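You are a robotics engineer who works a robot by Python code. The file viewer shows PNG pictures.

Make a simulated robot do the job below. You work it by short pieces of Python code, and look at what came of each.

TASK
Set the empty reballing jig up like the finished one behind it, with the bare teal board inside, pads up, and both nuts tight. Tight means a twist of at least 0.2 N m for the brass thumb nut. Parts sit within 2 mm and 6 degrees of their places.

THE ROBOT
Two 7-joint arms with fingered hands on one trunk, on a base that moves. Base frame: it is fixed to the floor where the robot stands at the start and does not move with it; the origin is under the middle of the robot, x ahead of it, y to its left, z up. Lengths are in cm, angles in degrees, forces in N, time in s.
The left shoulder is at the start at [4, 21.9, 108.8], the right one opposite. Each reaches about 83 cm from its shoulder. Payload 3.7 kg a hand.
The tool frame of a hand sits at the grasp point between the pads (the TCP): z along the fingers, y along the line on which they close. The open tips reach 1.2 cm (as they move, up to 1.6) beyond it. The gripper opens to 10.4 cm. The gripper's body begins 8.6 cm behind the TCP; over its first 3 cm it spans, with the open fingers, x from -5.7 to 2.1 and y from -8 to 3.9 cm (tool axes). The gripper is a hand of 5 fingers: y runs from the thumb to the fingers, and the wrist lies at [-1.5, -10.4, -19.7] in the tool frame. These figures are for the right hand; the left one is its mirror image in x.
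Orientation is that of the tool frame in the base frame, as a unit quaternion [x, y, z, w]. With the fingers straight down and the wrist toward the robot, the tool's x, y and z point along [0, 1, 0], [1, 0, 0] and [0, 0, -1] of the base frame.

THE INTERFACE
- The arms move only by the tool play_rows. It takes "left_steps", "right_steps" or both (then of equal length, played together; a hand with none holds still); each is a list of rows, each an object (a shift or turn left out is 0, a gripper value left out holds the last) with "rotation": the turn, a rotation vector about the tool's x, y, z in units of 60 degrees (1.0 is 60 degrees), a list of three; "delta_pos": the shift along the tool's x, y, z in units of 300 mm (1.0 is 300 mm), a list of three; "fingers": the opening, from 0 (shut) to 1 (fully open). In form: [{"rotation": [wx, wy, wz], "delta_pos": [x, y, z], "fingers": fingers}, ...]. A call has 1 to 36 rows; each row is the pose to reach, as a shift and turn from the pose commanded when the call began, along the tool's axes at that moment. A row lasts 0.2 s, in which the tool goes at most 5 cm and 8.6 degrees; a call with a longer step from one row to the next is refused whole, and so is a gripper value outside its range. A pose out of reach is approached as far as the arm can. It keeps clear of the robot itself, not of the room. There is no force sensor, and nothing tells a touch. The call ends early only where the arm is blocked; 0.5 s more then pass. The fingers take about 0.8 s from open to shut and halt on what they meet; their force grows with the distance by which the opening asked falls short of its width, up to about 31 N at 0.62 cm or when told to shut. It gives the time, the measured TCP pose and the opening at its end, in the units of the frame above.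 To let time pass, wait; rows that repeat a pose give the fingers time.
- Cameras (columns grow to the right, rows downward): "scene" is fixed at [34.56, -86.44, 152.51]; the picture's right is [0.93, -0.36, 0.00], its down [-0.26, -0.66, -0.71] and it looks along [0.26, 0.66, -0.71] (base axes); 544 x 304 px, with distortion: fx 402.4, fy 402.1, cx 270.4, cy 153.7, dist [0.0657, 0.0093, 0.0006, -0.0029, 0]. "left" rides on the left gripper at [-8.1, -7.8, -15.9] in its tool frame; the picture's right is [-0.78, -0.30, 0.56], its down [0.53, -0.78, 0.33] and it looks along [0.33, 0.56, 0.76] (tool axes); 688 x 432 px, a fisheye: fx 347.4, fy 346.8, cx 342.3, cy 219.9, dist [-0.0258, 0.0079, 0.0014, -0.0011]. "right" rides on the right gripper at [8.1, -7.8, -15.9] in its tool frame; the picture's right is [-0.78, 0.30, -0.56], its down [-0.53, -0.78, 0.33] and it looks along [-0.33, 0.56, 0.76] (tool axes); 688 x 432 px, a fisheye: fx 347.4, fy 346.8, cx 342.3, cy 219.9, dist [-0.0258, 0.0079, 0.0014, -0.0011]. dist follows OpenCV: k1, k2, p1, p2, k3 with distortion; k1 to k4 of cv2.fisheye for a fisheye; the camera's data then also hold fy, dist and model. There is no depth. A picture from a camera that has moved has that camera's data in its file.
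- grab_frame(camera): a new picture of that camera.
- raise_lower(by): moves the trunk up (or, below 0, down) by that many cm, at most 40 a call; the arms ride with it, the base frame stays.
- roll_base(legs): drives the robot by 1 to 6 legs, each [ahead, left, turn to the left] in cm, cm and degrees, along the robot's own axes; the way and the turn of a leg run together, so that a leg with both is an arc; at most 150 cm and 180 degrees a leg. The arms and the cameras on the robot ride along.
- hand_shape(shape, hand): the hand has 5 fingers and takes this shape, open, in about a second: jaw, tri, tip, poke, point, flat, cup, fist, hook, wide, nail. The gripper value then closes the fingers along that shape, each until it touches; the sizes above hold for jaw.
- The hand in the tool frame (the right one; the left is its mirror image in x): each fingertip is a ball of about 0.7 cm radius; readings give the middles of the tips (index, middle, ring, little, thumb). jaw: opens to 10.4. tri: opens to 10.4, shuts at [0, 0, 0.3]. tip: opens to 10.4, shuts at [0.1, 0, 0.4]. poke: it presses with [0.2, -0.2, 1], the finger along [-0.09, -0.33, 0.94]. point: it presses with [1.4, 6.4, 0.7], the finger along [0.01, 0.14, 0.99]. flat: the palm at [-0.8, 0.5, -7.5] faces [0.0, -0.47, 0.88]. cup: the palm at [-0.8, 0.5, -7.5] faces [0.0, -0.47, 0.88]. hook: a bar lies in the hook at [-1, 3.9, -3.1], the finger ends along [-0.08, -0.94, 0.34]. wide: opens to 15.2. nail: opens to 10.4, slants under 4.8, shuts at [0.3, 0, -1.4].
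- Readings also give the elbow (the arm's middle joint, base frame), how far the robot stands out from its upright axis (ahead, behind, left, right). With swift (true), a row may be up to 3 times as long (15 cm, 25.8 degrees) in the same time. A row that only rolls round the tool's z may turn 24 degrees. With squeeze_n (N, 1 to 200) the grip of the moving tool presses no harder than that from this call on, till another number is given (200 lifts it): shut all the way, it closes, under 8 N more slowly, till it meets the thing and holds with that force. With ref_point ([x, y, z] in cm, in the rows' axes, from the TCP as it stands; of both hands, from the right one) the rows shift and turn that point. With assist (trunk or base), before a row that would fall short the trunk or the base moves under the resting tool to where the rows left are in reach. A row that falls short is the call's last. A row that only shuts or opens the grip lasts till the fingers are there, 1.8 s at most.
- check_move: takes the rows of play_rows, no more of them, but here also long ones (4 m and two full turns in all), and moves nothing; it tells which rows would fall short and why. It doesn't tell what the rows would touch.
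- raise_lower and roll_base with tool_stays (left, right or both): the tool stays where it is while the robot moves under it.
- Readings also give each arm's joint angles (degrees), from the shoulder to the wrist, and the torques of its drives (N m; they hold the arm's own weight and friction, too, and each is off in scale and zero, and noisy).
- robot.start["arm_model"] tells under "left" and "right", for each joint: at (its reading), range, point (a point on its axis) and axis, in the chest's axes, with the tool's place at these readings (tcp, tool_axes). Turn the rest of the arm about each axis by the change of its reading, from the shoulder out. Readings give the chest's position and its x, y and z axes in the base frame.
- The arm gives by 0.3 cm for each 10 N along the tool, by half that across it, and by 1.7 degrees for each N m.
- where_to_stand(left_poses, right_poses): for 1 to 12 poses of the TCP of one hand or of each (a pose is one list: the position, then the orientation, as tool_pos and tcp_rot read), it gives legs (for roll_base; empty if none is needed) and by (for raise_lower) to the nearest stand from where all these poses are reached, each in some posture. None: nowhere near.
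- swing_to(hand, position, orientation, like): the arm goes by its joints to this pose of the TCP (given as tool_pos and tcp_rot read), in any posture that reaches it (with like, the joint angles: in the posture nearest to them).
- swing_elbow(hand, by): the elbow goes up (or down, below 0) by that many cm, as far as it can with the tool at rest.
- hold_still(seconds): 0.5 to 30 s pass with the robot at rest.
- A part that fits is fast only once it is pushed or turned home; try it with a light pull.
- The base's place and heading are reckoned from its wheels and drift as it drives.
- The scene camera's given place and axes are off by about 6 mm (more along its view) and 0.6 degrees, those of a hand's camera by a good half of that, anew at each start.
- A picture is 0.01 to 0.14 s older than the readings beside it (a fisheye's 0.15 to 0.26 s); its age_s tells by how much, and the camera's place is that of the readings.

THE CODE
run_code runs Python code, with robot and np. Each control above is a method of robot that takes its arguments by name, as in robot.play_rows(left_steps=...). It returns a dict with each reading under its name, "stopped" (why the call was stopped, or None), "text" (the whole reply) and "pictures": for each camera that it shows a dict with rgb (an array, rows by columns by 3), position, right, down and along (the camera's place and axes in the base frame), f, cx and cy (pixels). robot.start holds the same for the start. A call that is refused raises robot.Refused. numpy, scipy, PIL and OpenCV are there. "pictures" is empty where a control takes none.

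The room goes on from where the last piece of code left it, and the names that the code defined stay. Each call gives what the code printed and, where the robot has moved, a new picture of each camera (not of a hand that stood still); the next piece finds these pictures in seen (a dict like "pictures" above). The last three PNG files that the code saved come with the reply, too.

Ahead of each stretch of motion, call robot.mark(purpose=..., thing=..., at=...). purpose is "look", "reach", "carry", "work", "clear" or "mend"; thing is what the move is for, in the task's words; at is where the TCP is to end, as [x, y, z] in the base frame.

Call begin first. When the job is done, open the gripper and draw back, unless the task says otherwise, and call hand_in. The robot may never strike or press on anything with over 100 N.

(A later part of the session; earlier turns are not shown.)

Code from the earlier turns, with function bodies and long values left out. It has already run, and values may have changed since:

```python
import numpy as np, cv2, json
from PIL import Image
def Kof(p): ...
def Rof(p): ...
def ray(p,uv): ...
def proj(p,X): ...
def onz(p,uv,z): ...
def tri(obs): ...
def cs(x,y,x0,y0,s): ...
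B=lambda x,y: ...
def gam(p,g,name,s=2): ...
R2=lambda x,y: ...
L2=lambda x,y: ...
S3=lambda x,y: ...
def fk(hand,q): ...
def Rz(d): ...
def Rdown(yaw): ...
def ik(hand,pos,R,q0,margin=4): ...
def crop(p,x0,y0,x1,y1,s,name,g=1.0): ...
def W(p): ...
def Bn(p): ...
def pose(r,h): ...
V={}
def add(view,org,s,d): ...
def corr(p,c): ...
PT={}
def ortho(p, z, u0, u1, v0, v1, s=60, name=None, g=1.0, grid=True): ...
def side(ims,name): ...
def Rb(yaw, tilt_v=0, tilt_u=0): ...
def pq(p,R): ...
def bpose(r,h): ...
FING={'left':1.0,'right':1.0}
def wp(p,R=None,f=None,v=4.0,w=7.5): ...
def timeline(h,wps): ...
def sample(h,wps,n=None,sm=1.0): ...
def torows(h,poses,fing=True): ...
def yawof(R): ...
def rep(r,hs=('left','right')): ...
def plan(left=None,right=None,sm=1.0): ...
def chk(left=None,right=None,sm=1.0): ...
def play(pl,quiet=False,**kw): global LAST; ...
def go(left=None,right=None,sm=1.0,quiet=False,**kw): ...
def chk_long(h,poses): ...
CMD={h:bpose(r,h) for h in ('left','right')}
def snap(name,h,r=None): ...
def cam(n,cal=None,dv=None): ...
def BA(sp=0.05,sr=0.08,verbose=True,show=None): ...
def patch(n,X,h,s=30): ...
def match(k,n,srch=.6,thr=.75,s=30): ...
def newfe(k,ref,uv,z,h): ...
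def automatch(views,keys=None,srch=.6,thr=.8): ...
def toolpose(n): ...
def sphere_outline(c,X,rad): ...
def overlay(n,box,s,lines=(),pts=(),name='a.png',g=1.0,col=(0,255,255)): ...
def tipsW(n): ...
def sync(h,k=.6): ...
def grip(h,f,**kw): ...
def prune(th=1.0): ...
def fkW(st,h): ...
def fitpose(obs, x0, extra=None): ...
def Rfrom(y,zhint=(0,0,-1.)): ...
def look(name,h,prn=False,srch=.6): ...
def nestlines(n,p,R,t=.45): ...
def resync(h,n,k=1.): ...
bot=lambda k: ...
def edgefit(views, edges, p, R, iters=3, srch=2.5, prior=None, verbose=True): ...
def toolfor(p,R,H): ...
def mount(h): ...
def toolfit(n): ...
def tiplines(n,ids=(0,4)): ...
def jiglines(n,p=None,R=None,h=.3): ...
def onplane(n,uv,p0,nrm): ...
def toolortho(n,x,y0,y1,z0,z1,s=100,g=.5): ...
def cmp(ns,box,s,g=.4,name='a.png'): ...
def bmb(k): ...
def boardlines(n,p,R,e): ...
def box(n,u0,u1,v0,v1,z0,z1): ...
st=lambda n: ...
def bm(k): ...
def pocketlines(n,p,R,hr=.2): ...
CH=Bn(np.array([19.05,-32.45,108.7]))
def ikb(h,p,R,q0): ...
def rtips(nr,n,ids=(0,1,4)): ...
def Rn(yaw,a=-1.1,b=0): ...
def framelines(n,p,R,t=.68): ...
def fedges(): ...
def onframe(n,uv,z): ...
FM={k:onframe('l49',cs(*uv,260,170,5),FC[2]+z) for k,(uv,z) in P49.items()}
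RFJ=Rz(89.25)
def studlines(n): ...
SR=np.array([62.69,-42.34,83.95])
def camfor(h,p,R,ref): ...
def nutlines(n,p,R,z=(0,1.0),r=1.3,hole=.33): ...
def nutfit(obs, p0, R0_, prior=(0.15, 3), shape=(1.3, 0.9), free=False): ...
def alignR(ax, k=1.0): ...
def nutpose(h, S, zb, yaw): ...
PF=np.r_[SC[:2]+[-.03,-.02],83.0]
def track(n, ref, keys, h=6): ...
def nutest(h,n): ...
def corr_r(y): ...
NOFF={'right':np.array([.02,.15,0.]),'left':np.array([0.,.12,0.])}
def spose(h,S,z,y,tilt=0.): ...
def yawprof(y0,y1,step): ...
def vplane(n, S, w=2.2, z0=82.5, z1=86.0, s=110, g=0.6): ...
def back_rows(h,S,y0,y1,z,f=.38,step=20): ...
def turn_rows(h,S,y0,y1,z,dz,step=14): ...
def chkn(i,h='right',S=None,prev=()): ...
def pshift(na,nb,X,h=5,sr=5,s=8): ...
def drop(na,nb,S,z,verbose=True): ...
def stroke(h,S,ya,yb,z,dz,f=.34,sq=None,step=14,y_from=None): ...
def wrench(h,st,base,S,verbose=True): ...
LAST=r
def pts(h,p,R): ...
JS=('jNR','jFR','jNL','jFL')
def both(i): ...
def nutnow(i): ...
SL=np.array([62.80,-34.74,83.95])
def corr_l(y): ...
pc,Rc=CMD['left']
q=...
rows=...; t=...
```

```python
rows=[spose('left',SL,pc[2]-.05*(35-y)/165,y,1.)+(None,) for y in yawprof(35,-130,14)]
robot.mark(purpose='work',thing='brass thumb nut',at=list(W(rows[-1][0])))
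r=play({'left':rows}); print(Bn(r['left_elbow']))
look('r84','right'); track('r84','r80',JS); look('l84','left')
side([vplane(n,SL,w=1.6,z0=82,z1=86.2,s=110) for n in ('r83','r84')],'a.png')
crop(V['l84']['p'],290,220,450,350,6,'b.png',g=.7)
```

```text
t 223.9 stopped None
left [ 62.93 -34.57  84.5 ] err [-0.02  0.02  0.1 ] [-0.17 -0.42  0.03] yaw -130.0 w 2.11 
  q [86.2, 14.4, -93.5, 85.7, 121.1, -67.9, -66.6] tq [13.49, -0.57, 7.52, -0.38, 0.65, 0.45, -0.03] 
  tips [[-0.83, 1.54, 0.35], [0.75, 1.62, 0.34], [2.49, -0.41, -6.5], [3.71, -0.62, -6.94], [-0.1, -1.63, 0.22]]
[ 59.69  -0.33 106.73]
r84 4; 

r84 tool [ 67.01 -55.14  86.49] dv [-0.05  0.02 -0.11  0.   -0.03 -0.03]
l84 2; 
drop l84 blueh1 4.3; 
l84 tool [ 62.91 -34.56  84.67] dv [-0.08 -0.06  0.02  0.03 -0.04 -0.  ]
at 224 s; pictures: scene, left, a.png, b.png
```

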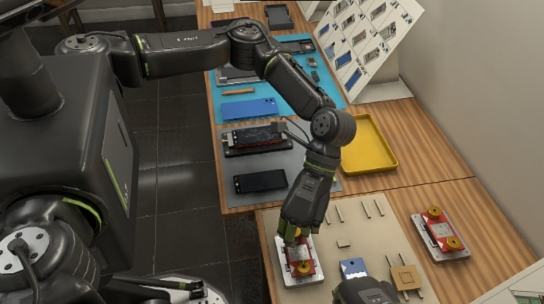

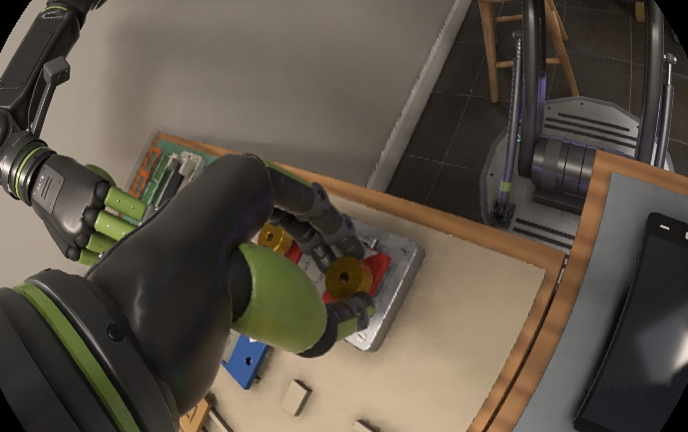

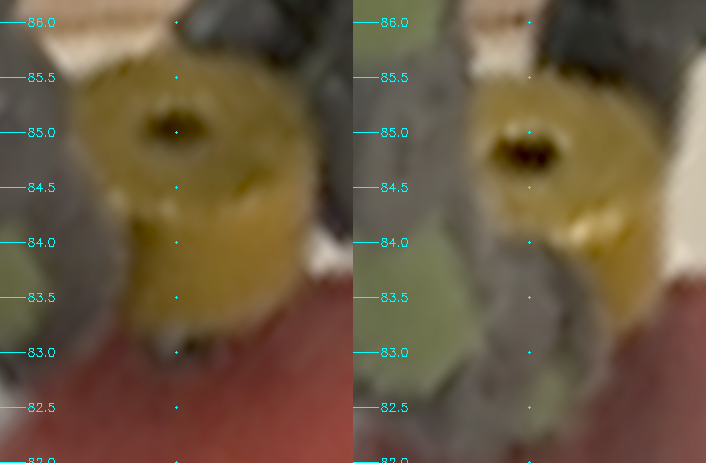

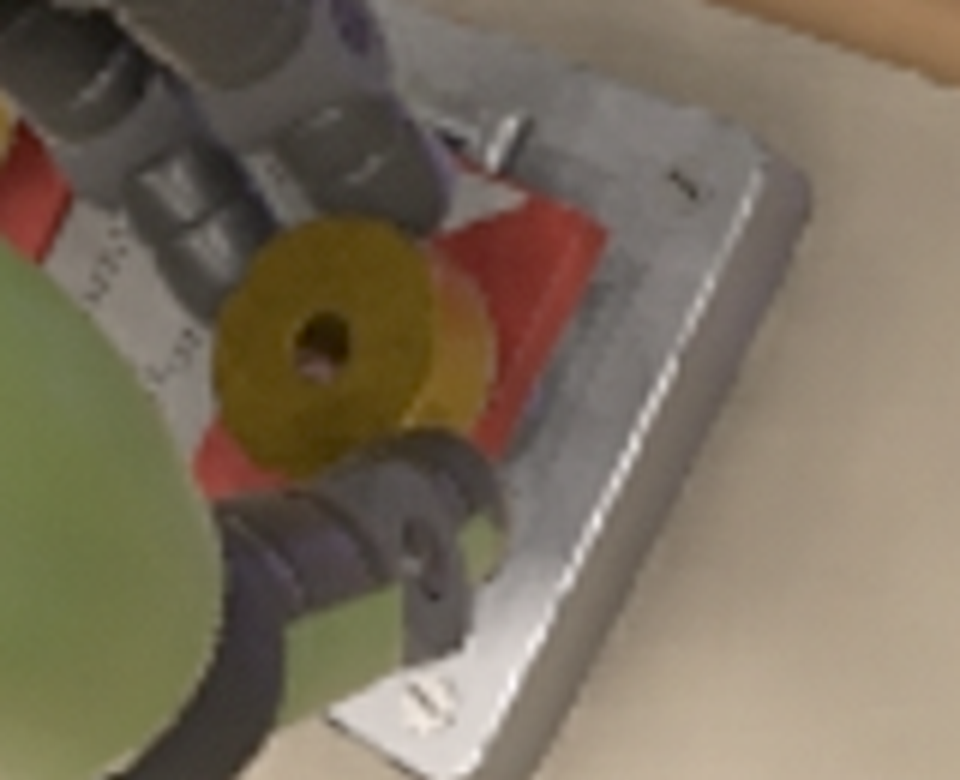

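```python
def dropL(na,nb,z):
    refs=[np.r_[SR[:2],84.43],Bn(PT['jNR']),Bn(PT['jFR']),PF+RFJ@FM['t1'],Bn(PT['jFL'])]
    rs=[pshift(na,nb,X_) for X_ in refs]; rr=np.median([d for d,m in rs if m>.85],0)
    d,m=pshift(na,nb,np.r_[SL[:2],z],h=3,sr=6)
    J=proj(cam(nb),W(np.r_[SL[:2],z-.1]))[0]-proj(cam(nb),W(np.r_[SL[:2],z]))[0]
    dz=((d-rr)@J)/(J@J)*.1; print(na,nb,'nut went down %.3f cm'%dz,round(m,2)); return dz
def chkL(i):
    look('r%d'%i,'right'); track('r%d'%i,'r80',JS); snap('l%d'%i,'left')
    ims=[vplane(n,SL,w=1.6,z0=82,z1=86.2,s=110)[:460] for n in ('r%d'%(i-1),'r%d'%i)]
    ims.append(np.array(Image.fromarray((255*(V['l%d'%i]['p']['rgb'][232:324,305:385]/255.)**.6).astype(np.uint8)).resize((400,460),Image.LANCZOS)))
    side(ims,'a.png')
zl=84.78; idx=84
for it in range(3):
    r=stroke('left',SL,30,-130,zl-.23,.06)
    if r is None: break
    idx+=1; chkL(idx); dz=dropL('r%d'%(idx-1),'r%d'%idx,zl+.03); zl-=.044
    if r['stopped'] or dz<.01: break
dropL('r84','r%d'%idx,84.75);
```

```text
t 231.1 None err [-0.01  0.   -0.02] yaw -130.3 w 1.98 tq [13.82, 0.48, 7.52, 0.74, 0.88, -0.02, 0.1] q [85.9, 14.7, -93.3, 86.7, 119.7, -67.4, -66.5] elbow [ 60.   0. 107.] tips [[-0.89, 1.69, 0.43], [0.85, 1.64, 0.25], [-0.02, -1.51, 0.13]]
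r85 5; 
drop r85 jNL 1.2; 
r85 tool [ 67.01 -55.16  86.44] dv [-0.07  0.05 -0.1  -0.   -0.04 -0.04]
r84 r85 nut went down 0.070 cm 0.95
t 238.4 None err [-0.22  0.16 -0.03] yaw -130.1 w 1.95 tq [14.35, 0.6, 8.16, -1.11, 0.3, 0.4, -0.05] q [84.8, 14.6, -92.3, 86.1, 118.8, -68.3, -66.1] elbow [ 60.  -0. 107.] tips [[-0.76, 1.64, 0.48], [0.85, 1.64, 0.25], [-0.08, -1.54, 0.3]]
r86 4; 

r86 tool [ 66.98 -55.15  86.47] dv [-0.05  0.02 -0.09  0.   -0.03 -0.03]
r85 r86 nut went down 0.030 cm 0.95
t 246.1 None err [-0.08  0.06  0.06] yaw -130.0 w 2.01 tq [14.75, 0.49, 6.98, 0.1, 0.54, -0.07, 0.16] q [87.4, 14.4, -95.2, 86.3, 121.8, -66.3, -67.0] elbow [ 60.  -0. 107.] tips [[-0.91, 1.76, 0.3], [0.9, 1.66, 0.33], [0.0, -1.64, 0.2]]
r87 4; 
drop r86 jFL 1.0; 
r87 tool [ 66.99 -55.16  86.47] dv [-0.07  0.03 -0.1  -0.01 -0.04 -0.02]
r86 r87 nut went down 0.030 cm 0.95
r84 r87 nut went down 0.120 cm 0.97
at 246 s; pictures: scene, a.png
```

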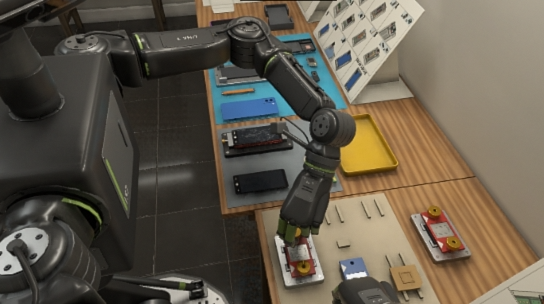

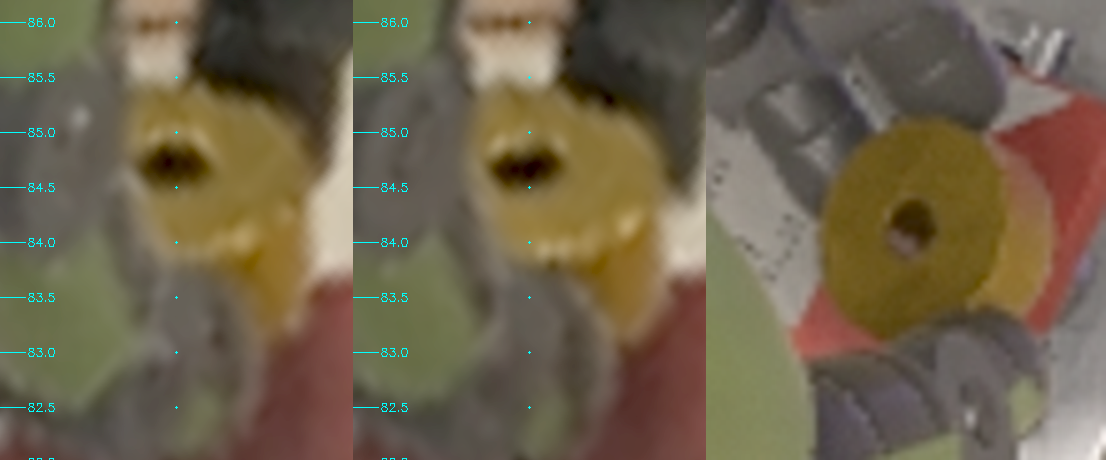

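```python
def baseL(): return np.mean([V['l%d'%i]['st']['left_joint torques'] for i in FREE],0)
FREE=[85,86,87]
for it in range(4):
    r=stroke('left',SL,30,-130,zl-.23,.05)
    if r is None: break
    idx+=1; chkL(idx); dz=dropL('r%d'%(idx-1),'r%d'%idx,zl+.03); zl-=.044
    w=wrench('left',r,baseL(),SL)
    if r['stopped'] or np.hypot(*w[:2])>4.5 or -w[5]>.2: break
    FREE.append(idx)
dropL('r84','r%d'%idx,84.7); print(zl)
```

```text
t 254.1 None err [0.03 0.06 0.02] yaw -130.3 w 1.94 tq [13.77, 1.23, 6.96, -0.67, 0.18, 0.17, 0.03] q [86.5, 14.6, -94.9, 86.3, 120.9, -66.3, -67.5] elbow [ 60.   0. 108.] tips [[-0.93, 1.6, 0.41], [0.89, 1.62, 0.39], [0.0, -1.64, 0.2]]
r88 4; 

r88 tool [ 66.99 -55.14  86.47] dv [-0.04  0.02 -0.08  0.   -0.03 -0.02]
r87 r88 nut went down 0.045 cm 0.95
F on nut [ 1.3  0.3 -2. ] twist (cw +) -0.029 +- 0.068 res [ 0.3 -0.4 -0.1  0.  -0.2 -0.1  0.1 -0.1  0.1]
t 261.7 None err [-0.16  0.17  0.05] yaw -130.1 w 1.9 tq [13.71, 0.65, 7.18, 0.31, 0.93, -0.79, 0.16] q [86.4, 14.7, -94.8, 86.4, 121.1, -66.2, -67.4] elbow [ 60.  -0. 107.] tips [[-0.89, 1.7, 0.36], [0.84, 1.52, 0.3], [0.0, -1.64, 0.2]]
r89 5; 
drop r89 jNL 1.2; 
r89 tool [ 67.02 -55.19  86.47] dv [ 0.03  0.03  0.01  0.01  0.02 -0.05]
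r88 r89 nut went down 0.030 cm 0.97
F on nut [-2.7  2.8  1.3] twist (cw +) 0.061 +- 0.069 res [ 0.4  0.4 -0.3  0.9 -0.2  0.4  0.   0.1  0.1]
t 269.0 None err [-0.19  0.08  0.03] yaw -130.3 w 1.9 tq [14.59, -0.12, 8.61, -1.08, 0.33, 0.97, -0.12] q [85.0, 14.6, -93.4, 86.3, 119.1, -67.2, -66.9] elbow [ 59.   0. 107.] tips [[-0.92, 1.59, 0.39], [0.9, 1.74, 0.41], [-0.11, -1.62, 0.24]]
r90 4; 

r90 tool [ 67.   -55.19  86.5 ] dv [-0.07  0.06  0.01 -0.01 -0.04 -0.03]
r89 r90 nut went down 0.030 cm 0.93
F on nut [ 2.9 -4.1 -0.1] twist (cw +) 0.051 +- 0.068 res [ 0.3  0.2 -0.3  0.5 -0.1  0.2  0.   0.   0.1]
r84 r90 nut went down 0.225 cm 0.94
84.51600000000002
at 269 s; pictures: scene, a.png
```

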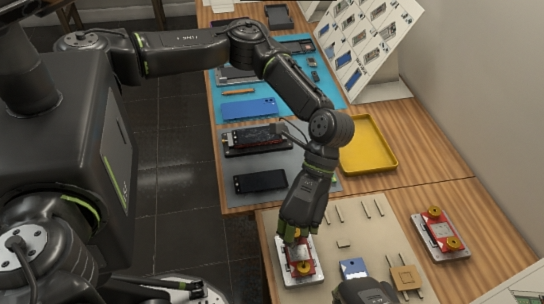

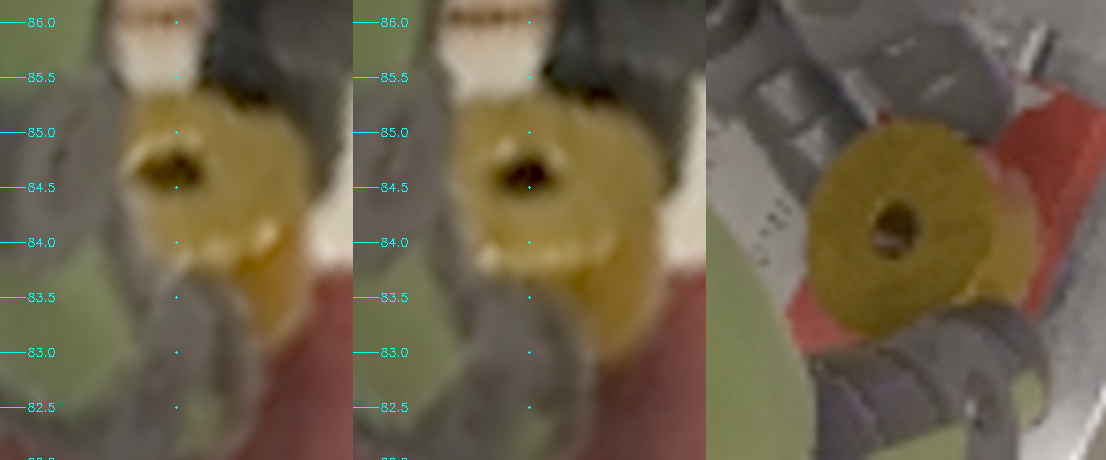

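```python
FREE=[85,86,87,88,89,90]; zl=84.55
for it in range(4):
    r=stroke('left',SL,30,-130,zl-.24,.05)
    if r is None: break
    idx+=1; chkL(idx); dz=dropL('r%d'%(idx-1),'r%d'%idx,zl+.03); zl-=.04
    w=wrench('left',r,baseL(),SL); T=np.array(r['left_fingertips'])
    if r['stopped'] or abs(T[0,1]-T[1,1])>.35 or abs(T[4,0])>.35 or -w[5]>.16 or np.hypot(*w[:2])>7: break
    FREE.append(idx)
dropL('r84','r%d'%idx,84.65); print(zl)
```

```text
t 275.9 None err [-0.12  0.01 -0.06] yaw -130.0 w 1.9 tq [13.15, -1.44, 8.27, 0.72, 1.35, 0.39, 0.07] q [85.9, 14.6, -94.5, 86.4, 120.3, -66.2, -66.9] elbow [ 59.  -0. 107.] tips [[-0.89, 1.67, 0.4], [0.98, 1.56, 0.3], [-0.05, -1.47, 0.33]]
r91 5; 
drop r64 jNR 1.0; drop r91 jNL 1.1; 
r91 tool [ 67.04 -55.17  86.49] dv [-0.05  0.04  0.02 -0.01 -0.03 -0.02]
r90 r91 nut went down 0.015 cm 0.95
F on nut [-2.9 -3.2  0.2] twist (cw +) 0.044 +- 0.069 res [ 0.5 -0.  -0.4  0.6 -0.3  0.2  0.  -0.1  0.1]
t 283.2 None err [-0.08  0.04  0.11] yaw -130.5 w 2.04 tq [14.16, 0.61, 7.17, -0.47, 0.53, -0.08, 0.15] q [86.5, 14.6, -94.4, 86.5, 120.6, -66.6, -67.2] elbow [ 60.  -0. 107.] tips [[-0.82, 1.68, 0.38], [0.95, 1.57, 0.33], [0.02, -1.72, 0.17]]
r92 5; 
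drop r63 jNR 1.0; drop r92 jNL 1.5; 
r92 tool [ 67.02 -55.18  86.49] dv [-0.05  0.04  0.02 -0.02 -0.03 -0.01]
r91 r92 nut went down 0.070 cm 0.91
F on nut [ 0.1  1.2 -0.3] twist (cw +) -0.102 +- 0.068 res [-0.4  0.4  0.3  0.3  0.   0.2 -0.   0.1  0. ]
t 290.1 None err [ 0.18 -0.09  0.12] yaw -130.0 w 1.76 tq [11.96, -0.5, 6.1, 1.7, 1.44, -1.11, 0.19] q [85.9, 14.6, -94.2, 86.2, 120.1, -66.3, -67.1] elbow [ 60.  -0. 107.] tips [[-0.84, 1.79, 0.44], [0.93, 1.4, 0.27], [0.23, -1.36, 0.26]]
r93 5; 
drop r93 jNL 1.1; 
r93 tool [ 67.02 -55.2   86.51] dv [-0.06  0.03  0.02 -0.   -0.04 -0.01]
r92 r93 nut went down 0.010 cm 0.85
F on nut [-5.9  2.6 -1.3] twist (cw +) 0.126 +- 0.069 res [ 0.2 -0.  -0.1  0.4 -0.3  0.1  0.  -0.1  0.1]
r84 r93 nut went down 0.331 cm 0.93
84.42999999999998
at 290 s; pictures: scene, a.png
```

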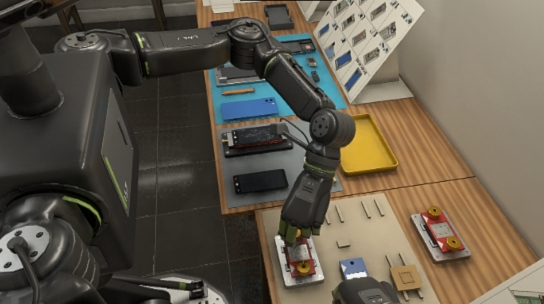

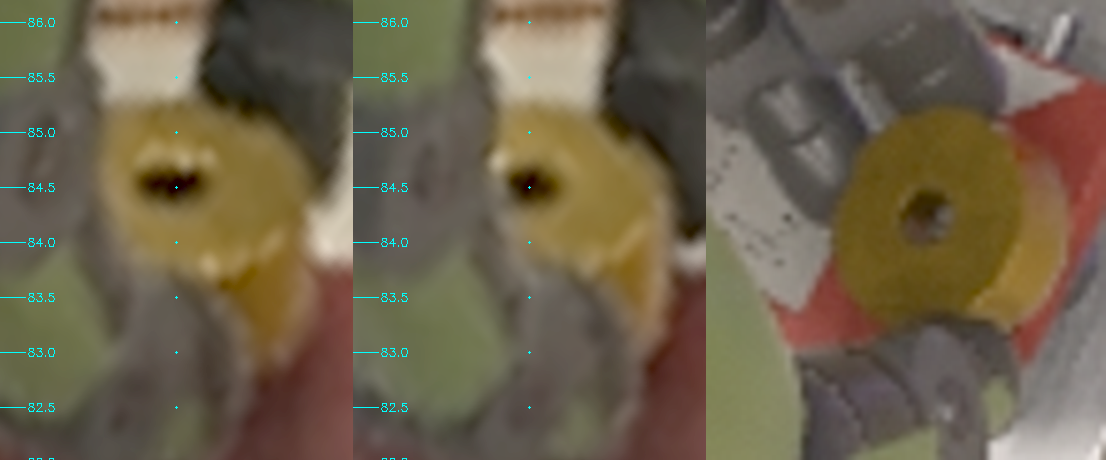

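```python
rows=back_rows('left',SL,-130,-80,84.18,f=.34,step=20); rows[-1]=rows[-1][:2]+(.27,)
rows+=turn_rows('left',SL,-80,-130,84.18,0.,step=8)
t=robot.check_move(left_steps=torows('left',rows))['text']; print(len(rows),t.split('\n')[0])
assert t.startswith('every')
r=play({'left':rows},squeeze_n=28)
wrench('left',r,baseL(),SL)
idx=94; chkL(idx); dropL('r93','r94',84.5); dropL('r92','r94',84.5);
```

```text
14 every row is in reach
t 294.5 stopped None
left [ 63.42 -34.75  84.2 ] err [ 0.47 -0.15  0.02] [-0.12 -0.44  0.8 ] yaw -129.2 w 1.77 
  q [87.8, 14.6, -96.5, 86.4, 122.0, -64.6, -67.2] tq [13.21, -1.1, 6.25, 2.63, 1.49, -1.1, 0.07] 
  tips [[-0.86, 1.95, 0.42], [0.94, 1.13, 0.19], [2.45, -0.48, -6.57], [3.62, -0.6, -7.17], [-0.96, -1.2, 0.02]]
F on nut [-6.3  2.3  0.2] twist (cw +) 0.304 +- 0.069 res [-1.1  0.3  0.8 -0.7  0.3 -0.3 -0.1  0.1 -0.2]
r94 5; 
drop r94 jNL 1.2; 
r94 tool [ 67.05 -55.18  86.47] dv [-0.01 -0.05 -0.02  0.02 -0.01  0.02]
r93 r94 nut went down -0.322 cm 0.54
r92 r94 nut went down -0.643 cm 0.52
at 294 s; pictures: scene, a.png
```

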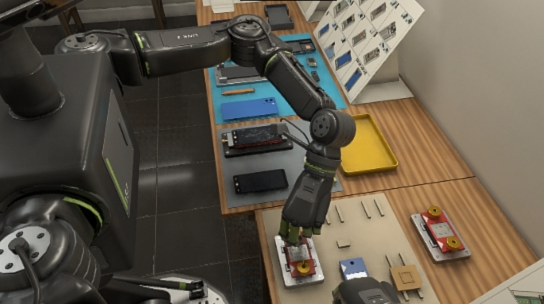

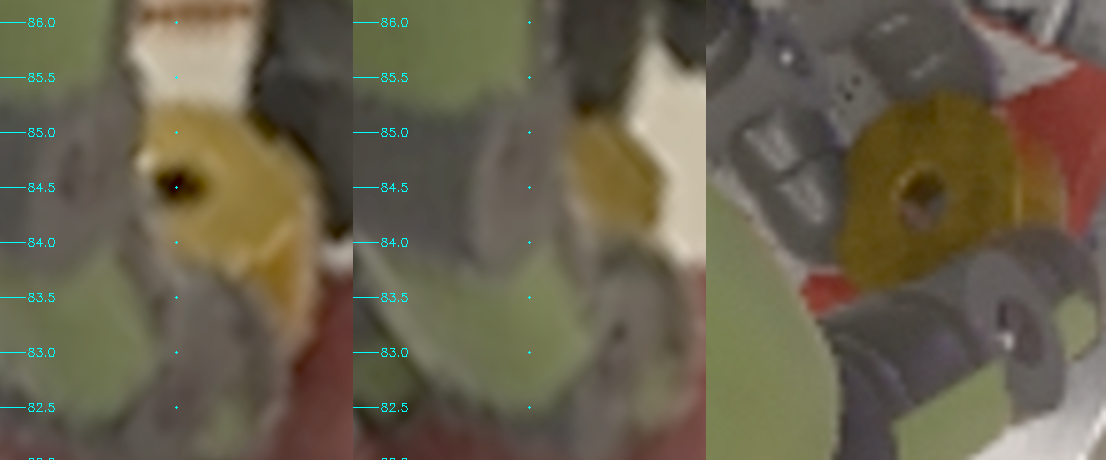

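```python
r=robot.hold_still(seconds=.5); LAST=r; rep(r,['left']); wrench('left',r,baseL(),SL); print(FREE,baseL())
for i in FREE: print(i,end=' '); wrench('left',V['l%d'%i]['st'],baseL(),SL)
```

```text
t 295.0 stopped None
left [ 63.42 -34.72  84.21] err [ 0.46 -0.12  0.03] [-0.09 -0.33  0.8 ] yaw -129.2 w 1.77 
  q [87.9, 14.6, -96.5, 86.5, 121.9, -64.5, -67.1] tq [13.07, -0.9, 6.23, 2.43, 1.64, -1.04, 0.1] 
  tips [[-0.86, 1.95, 0.42], [0.95, 1.23, 0.2], [2.45, -0.48, -6.57], [3.62, -0.6, -7.17], [-0.87, -1.16, 0.11]]
F on nut [-6.3  2.2  0.3] twist (cw +) 0.262 +- 0.069 res [-0.9 -0.1  1.  -0.3 -0.3 -0.4  0.  -0.  -0. ]
[85, 86, 87, 88, 89, 90, 91, 92] [14.04  0.31  7.61 -0.18  0.63  0.12  0.06]
85 F on nut [-1.4  0.6  0.5] twist (cw +) 0.017 +- 0.068 res [ 0.1 -0.8  0.1 -0.9  0.1 -0.5  0.  -0.2 -0.1]
86 F on nut [ 2.2 -0.6  0.1] twist (cw +) 0.040 +- 0.068 res [ 0.4  0.1 -0.4  0.5 -0.1  0.2  0.  -0.   0.1]
87 F on nut [-0.4  1.2  0.2] twist (cw +) -0.082 +- 0.069 res [-1.2  0.4  0.8 -0.6  0.4 -0.2 -0.1  0.2 -0.2]
88 F on nut [ 1.5  0.6 -1.7] twist (cw +) -0.037 +- 0.068 res [ 0.1 -0.4  0.  -0.3 -0.1 -0.2  0.  -0.1 -0. ]
89 F on nut [-2.2  3.2  1.1] twist (cw +) 0.047 +- 0.069 res [ 0.2  0.2 -0.2  0.5 -0.1  0.2  0.   0.   0.1]
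90 F on nut [ 2.8 -3.1 -0.1] twist (cw +) 0.050 +- 0.068 res [ 0.2  0.1 -0.2  0.3 -0.   0.1  0.   0.   0. ]
91 F on nut [-2.5 -2.9  0.2] twist (cw +) 0.050 +- 0.069 res [ 0.5 -0.1 -0.3  0.4 -0.2  0.1  0.  -0.1  0.1]
92 F on nut [ 0.   1.1 -0.2] twist (cw +) -0.090 +- 0.068 res [-0.3  0.4  0.2  0.3  0.   0.1 -0.   0.1  0. ]
at 295 s; pictures: scene
```

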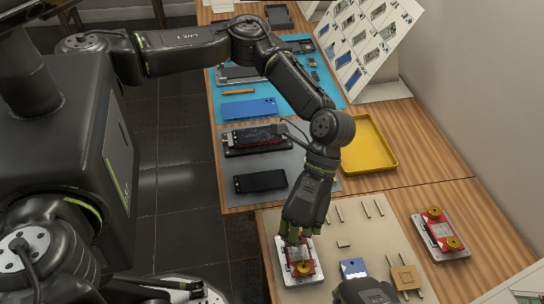

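```python
rows=back_rows('left',SL,-130,-88,84.22,f=.36,step=20); rows[-1]=rows[-1][:2]+(.27,)
rows+=turn_rows('left',SL,-88,-130,84.22,0.,step=8)
t=robot.check_move(left_steps=torows('left',rows))['text']; print(len(rows),t.split('\n')[0])
assert t.startswith('every')
r=play({'left':rows},squeeze_n=200)
wrench('left',r,baseL(),SL)
idx=95; chkL(idx)
```

```text
13 every row is in reach
t 299.3 stopped None
left [ 63.08 -34.67  84.15] err [ 0.13 -0.07 -0.07] [-0.53 -0.22  0.44] yaw -129.6 w 1.68 
  q [89.1, 14.5, -97.8, 86.4, 124.0, -63.9, -68.3] tq [13.3, -0.69, 7.54, 0.9, 1.14, -0.59, 0.01] 
  tips [[-1.18, 1.71, 0.48], [1.1, 1.08, 0.13], [2.46, -0.33, -6.53], [3.74, -0.58, -7.02], [-1.11, -1.15, 0.11]]
F on nut [-3.1  0.9  0.6] twist (cw +) 0.235 +- 0.069 res [ 0.3  0.4 -0.3  0.6  0.   0.4 -0.   0.1  0.1]
r95 5; 
drop r95 jNL 1.1; 
r95 tool [ 67.03 -55.16  86.49] dv [-0.    0.05 -0.05 -0.03  0.    0.01]
at 299 s; pictures: scene, a.png
```

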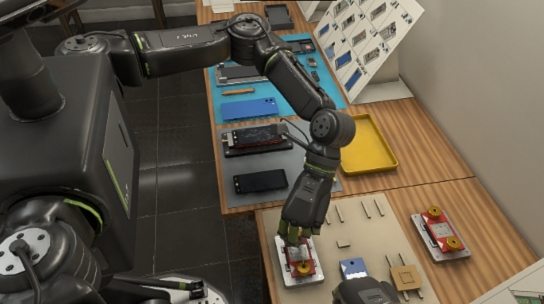

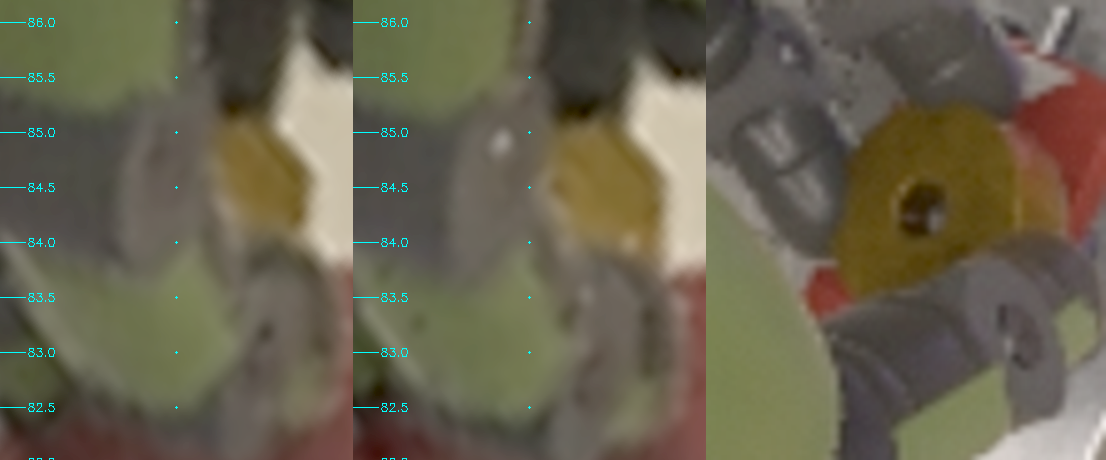

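```python
pc,Rc=CMD['left']
rows=[(pc-Rc[:,0]*.6*k,Rz(-7*k)@Rc,0.) for k in (.35,.7,1.)]
t=robot.check_move(left_steps=torows('left',rows))['text']; print(t.split('\n')[0]); assert t.startswith('every')
r=play({'left':rows})
wrench('left',r,baseL(),SL)
idx=96; chkL(idx)
```

```text
every row is in reach
t 300.4 stopped None
left [ 63.06 -34.52  84.19] err [ 0.56 -0.31 -0.03] [-0.22 -0.29  0.88] yaw -136.1 w 1.6 
  q [88.5, 13.0, -96.7, 84.3, 124.6, -68.7, -74.1] tq [11.55, -0.06, 4.7, 4.05, 2.11, -2.68, 0.32] 
  tips [[-1.01, 1.68, 0.29], [1.1, 1.37, 0.25], [2.46, -0.33, -6.53], [3.74, -0.58, -7.02], [-0.48, -1.3, 0.19]]
F on nut [-11.2   8.    0.1] twist (cw +) 0.289 +- 0.068 res [-0.4 -0.6  0.7 -0.5 -0.4 -0.5  0.1 -0.2 -0. ]
r96 4; 

r96 tool [ 67.08 -55.21  86.45] dv [ 0.06 -0.04  0.04  0.04  0.03  0.01]
at 300 s; pictures: scene, left, a.png
```

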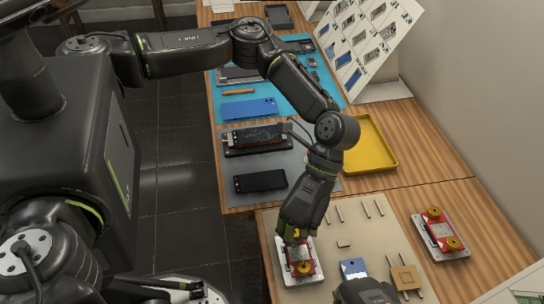

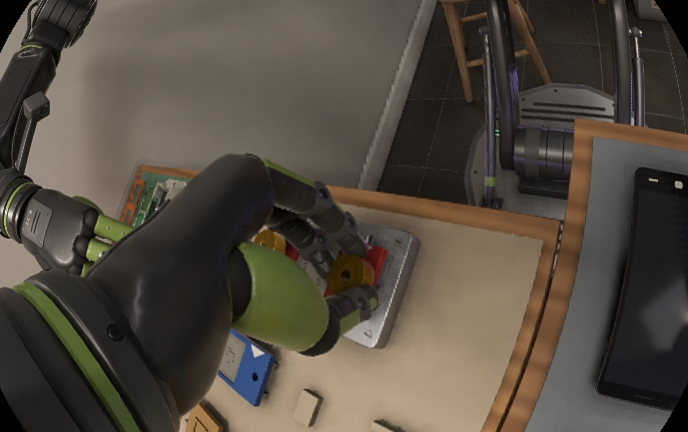

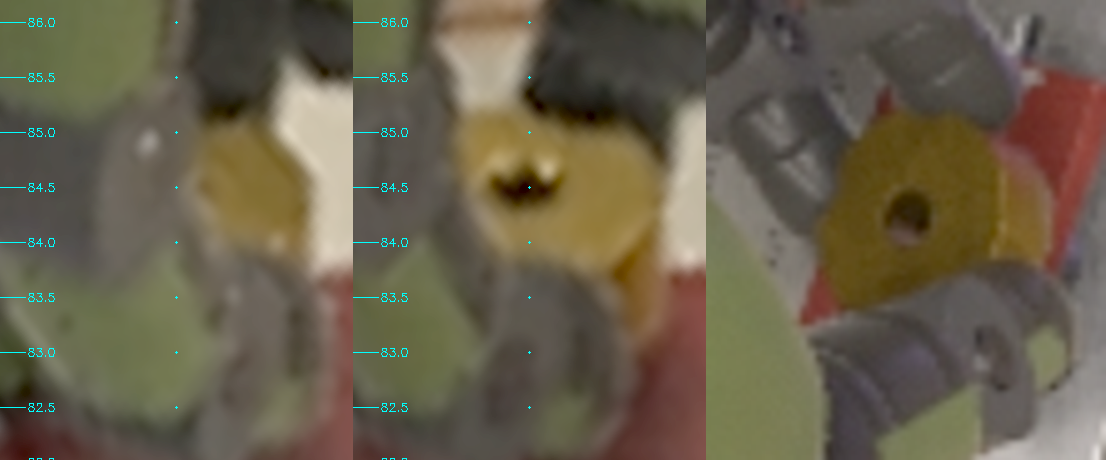

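```python
pc,Rc=CMD['left']; pr,Rr=CMD['right']
p1,R1=spose('left',SL,84.3,-135)
CMDs=dict(CMD); F0=dict(FING)
CMD['left']=(p1,R1); FING['left']=.44
Lw=[wp(p1+[0,.2,2.8],Rb(-130),.5,v=1.3),wp([63,-22,95],Rb(-70),1.,v=3)]
Rw=[wp([63,-58,95],Rb(65),1.,v=2)]
pl=plan(Lw,Rw); CMD.update(CMDs); FING.update(F0)
pl['left']=[((p1+pc)/2,R1,.3),(p1,R1,.44)]+pl['left']; pl['right']=[(pr,Rr,F0['right'])]*2+pl['right']
t=robot.check_move(left_steps=torows('left',pl['left']),right_steps=torows('right',pl['right']))['text']; print(len(pl['left']),t.split('\n')[0]); assert t.startswith('every')
robot.mark(purpose='clear',thing='reballing jig',at=list(W([63,-22,95])))
r=play(pl)
look('l97','left'); look('r97','right'); look('s97','scene')
Image.fromarray(V['l97']['p']['rgb']).resize((1376,864),Image.LANCZOS).save('l.png')
Image.fromarray(V['r97']['p']['rgb']).resize((1376,864),Image.LANCZOS).save('r.png')
```

```text
14 every row is in reach
t 303.7 stopped None
left [ 63.06 -22.07  94.83] err [ 0.06 -0.07 -0.17] [-0.22 -0.06 -0.11] yaw -70.1 w 9.63 
  q [116.7, 46.3, -109.8, 122.2, 104.4, -43.4, 1.9] tq [10.84, -0.39, 7.19, -2.28, 0.04, 0.71, 0.04] 
  tips [[-0.92, 5.77, 0.24], [0.95, 5.86, 0.44], [2.56, -0.67, -5.54], [3.59, -0.84, -6.1], [0.04, -5.94, 0.16]]
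right [ 63.  -58.   95.1] err [ 0.  -0.   0.1] [0.24 0.08 0.32] yaw 65.3 w 9.65 
  q [103.3, 83.6, -92.9, 114.3, 117.1, -68.1, -36.5] tq [8.03, -2.91, 6.7, -0.57, 0.46, 0.46, 0.02] 
  tips [[0.87, 5.39, 0.37], [-0.83, 5.83, 0.4], [-2.45, -0.72, -5.57], [-3.69, -0.82, -6.21], [-0.01, -6.0, -0.01]]
l97 9; 

l97 tool [ 62.89 -22.06  94.9 ] dv [ 0.06  0.08 -0.05 -0.05  0.03  0.07]
r97 7; 

r97 tool [ 63.06 -58.03  95.04] dv [-0.03 -0.06  0.    0.02 -0.01  0.05]
s97 6;
at 308 s; pictures: scene, right, left, l.png, r.png
```

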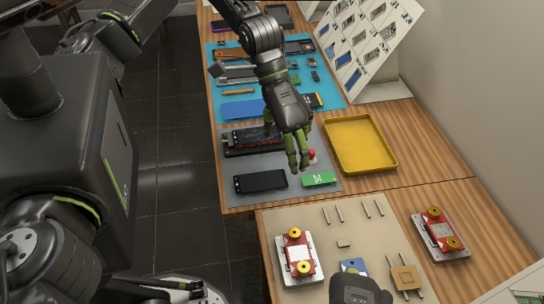

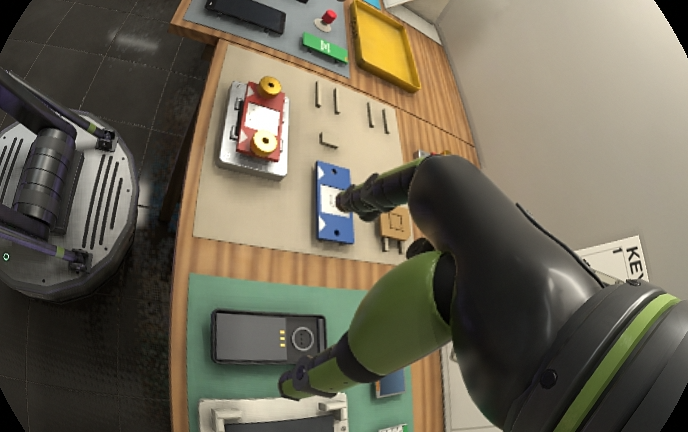

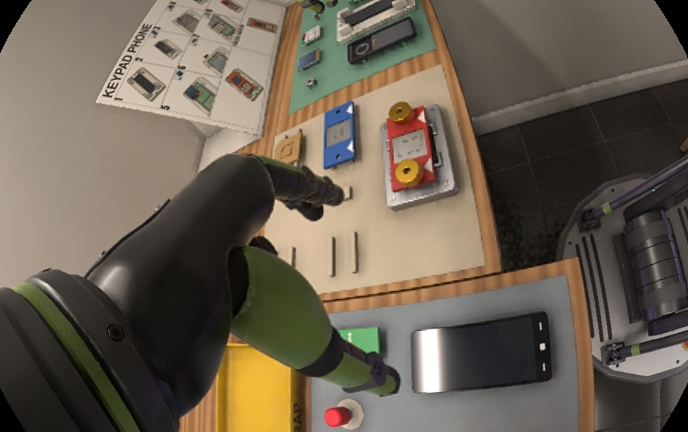

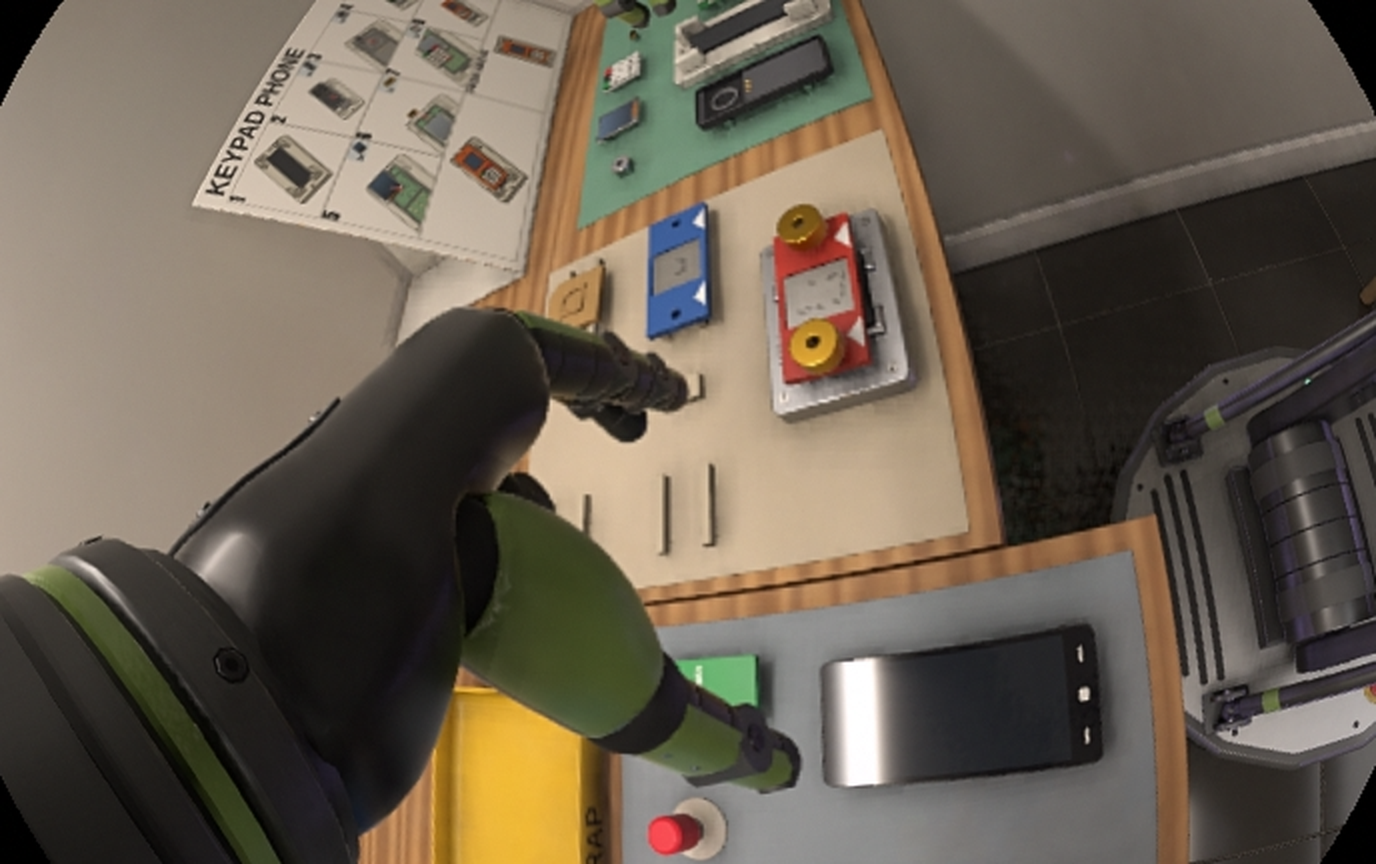

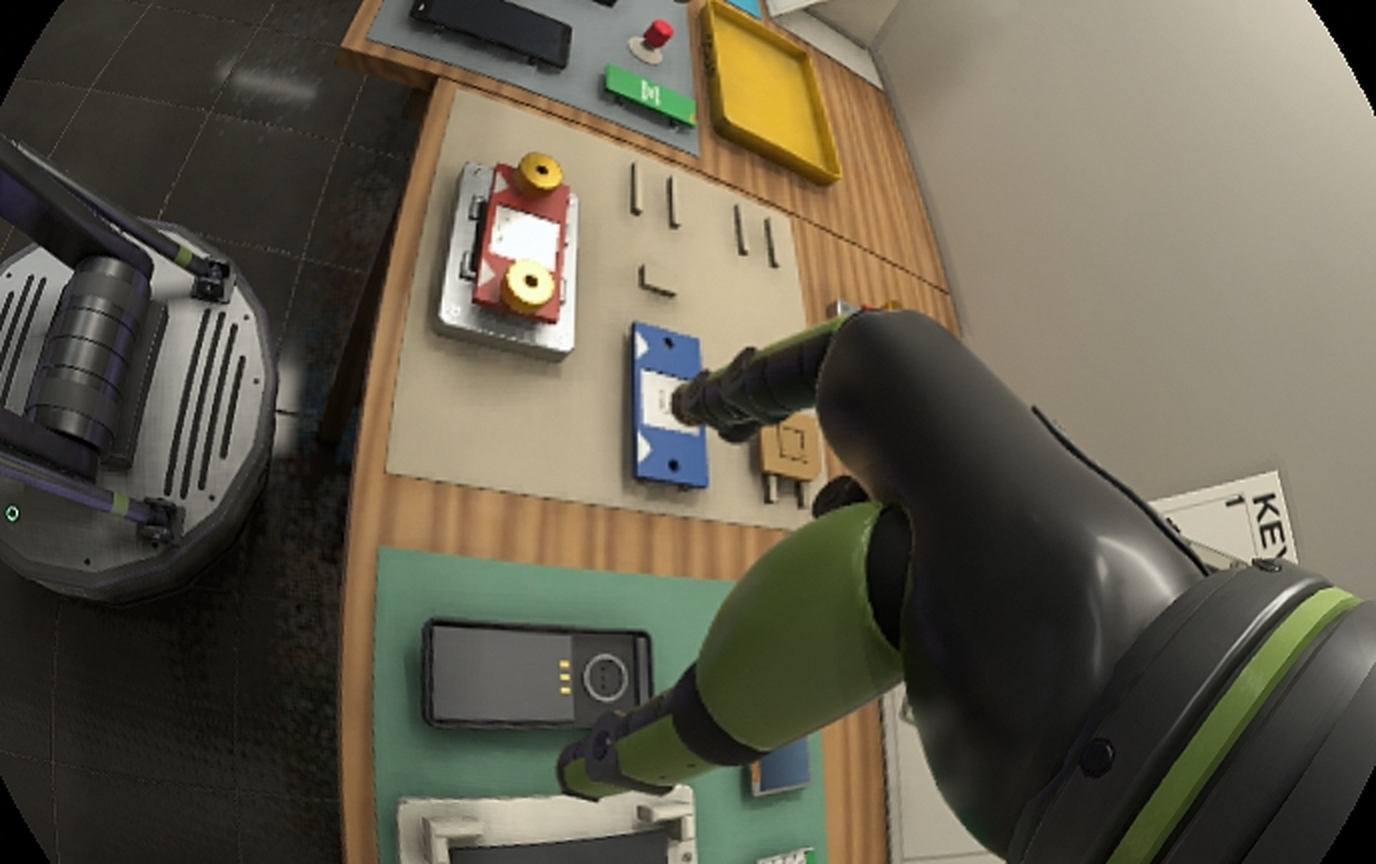

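```python
look('l98','left'); look('r98','right')
crop(V['l98']['p'],370,92,470,217,8,'a.png',g=.8); crop(V['r98']['p'],205,68,305,193,8,'b.png',g=.9)
side([vplane(n,S,w=1.6,z0=82,z1=86.2,s=100) for n in ('l98','r98') for S in (SL,SR)],'c.png')
```

```text
l98 10; 

l98 tool [ 62.92 -22.02  94.89] dv [ 0.06  0.1  -0.02 -0.08  0.02 -0.  ]
r98 8; 

r98 tool [ 63.07 -58.03  95.03] dv [-0.03 -0.06  0.01  0.   -0.    0.08]
at 312 s; pictures: a.png, b.png, c.png
```

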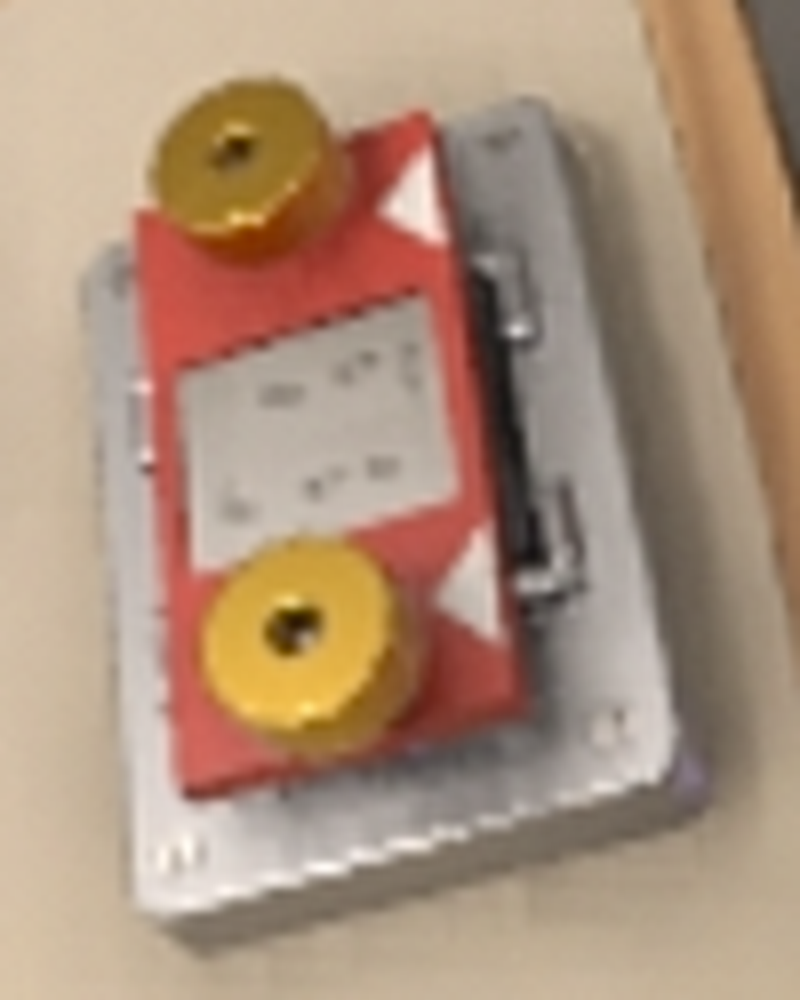

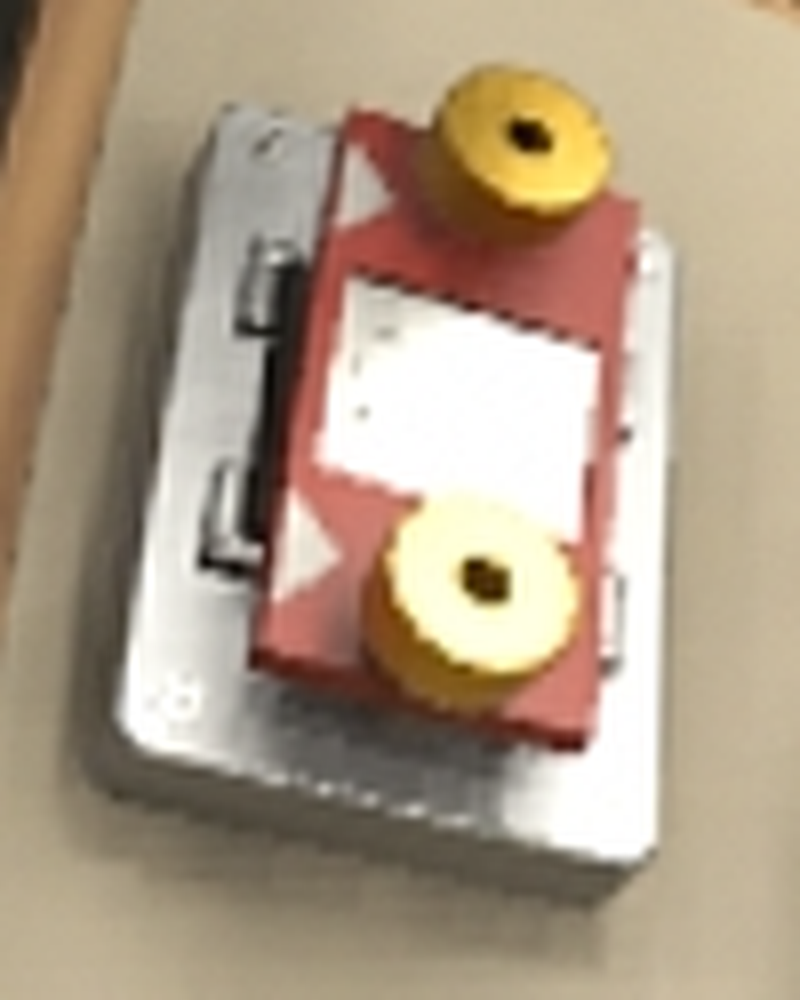

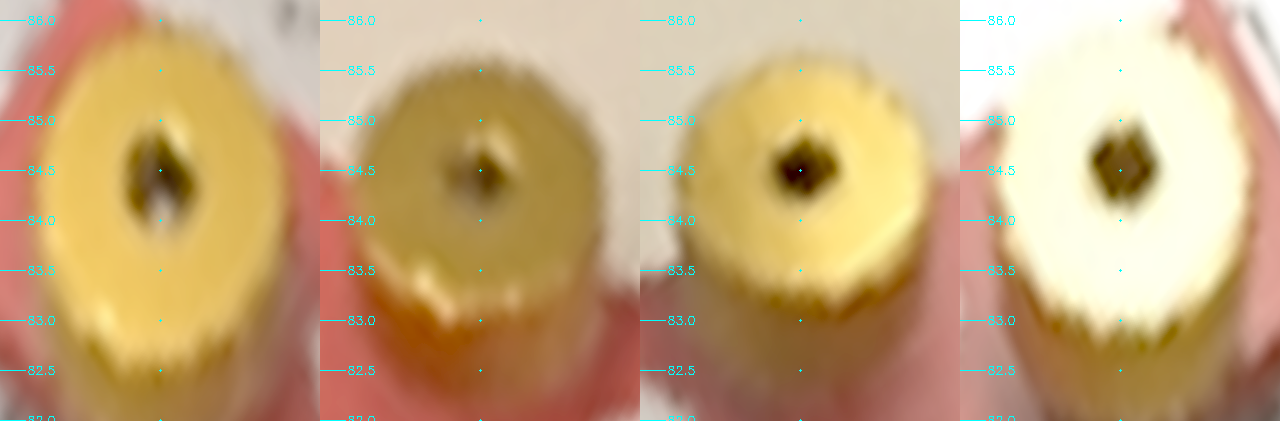

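```python
snap('l99','left'); snap('r99','right'); snap('s99','scene')
def dif(a,b):
    A=cv2.GaussianBlur(V[a]['p']['rgb'].astype(np.float32),(0,0),1); B=cv2.GaussianBlur(V[b]['p']['rgb'].astype(np.float32),(0,0),1)
    return np.clip(np.abs(A-B)*4,0,255).astype(np.uint8)
Image.fromarray(np.vstack([np.hstack([dif('l97','l98'),dif('r97','r98')]),np.hstack([dif('l98','l99'),dif('r98','r99')])])).save('a.png')
Image.fromarray(np.vstack([V['s41']['p']['rgb'],V['s99']['p']['rgb']])).resize((1088,1216),Image.LANCZOS).save('b.png')
for n in ('l97','l98','l99','r97','r98','r99'): print(n,Bn(V[n]['p']['position']))
```

```text
l97 [ 52.66 -17.48 110.81]
l98 [ 52.68 -17.46 110.83]
l99 [ 52.68 -17.46 110.83]
r97 [ 52.3  -61.81 110.8 ]
r98 [ 52.3  -61.81 110.8 ]
r99 [ 52.3  -61.81 110.8 ]
at 314 s; pictures: a.png, b.png
```

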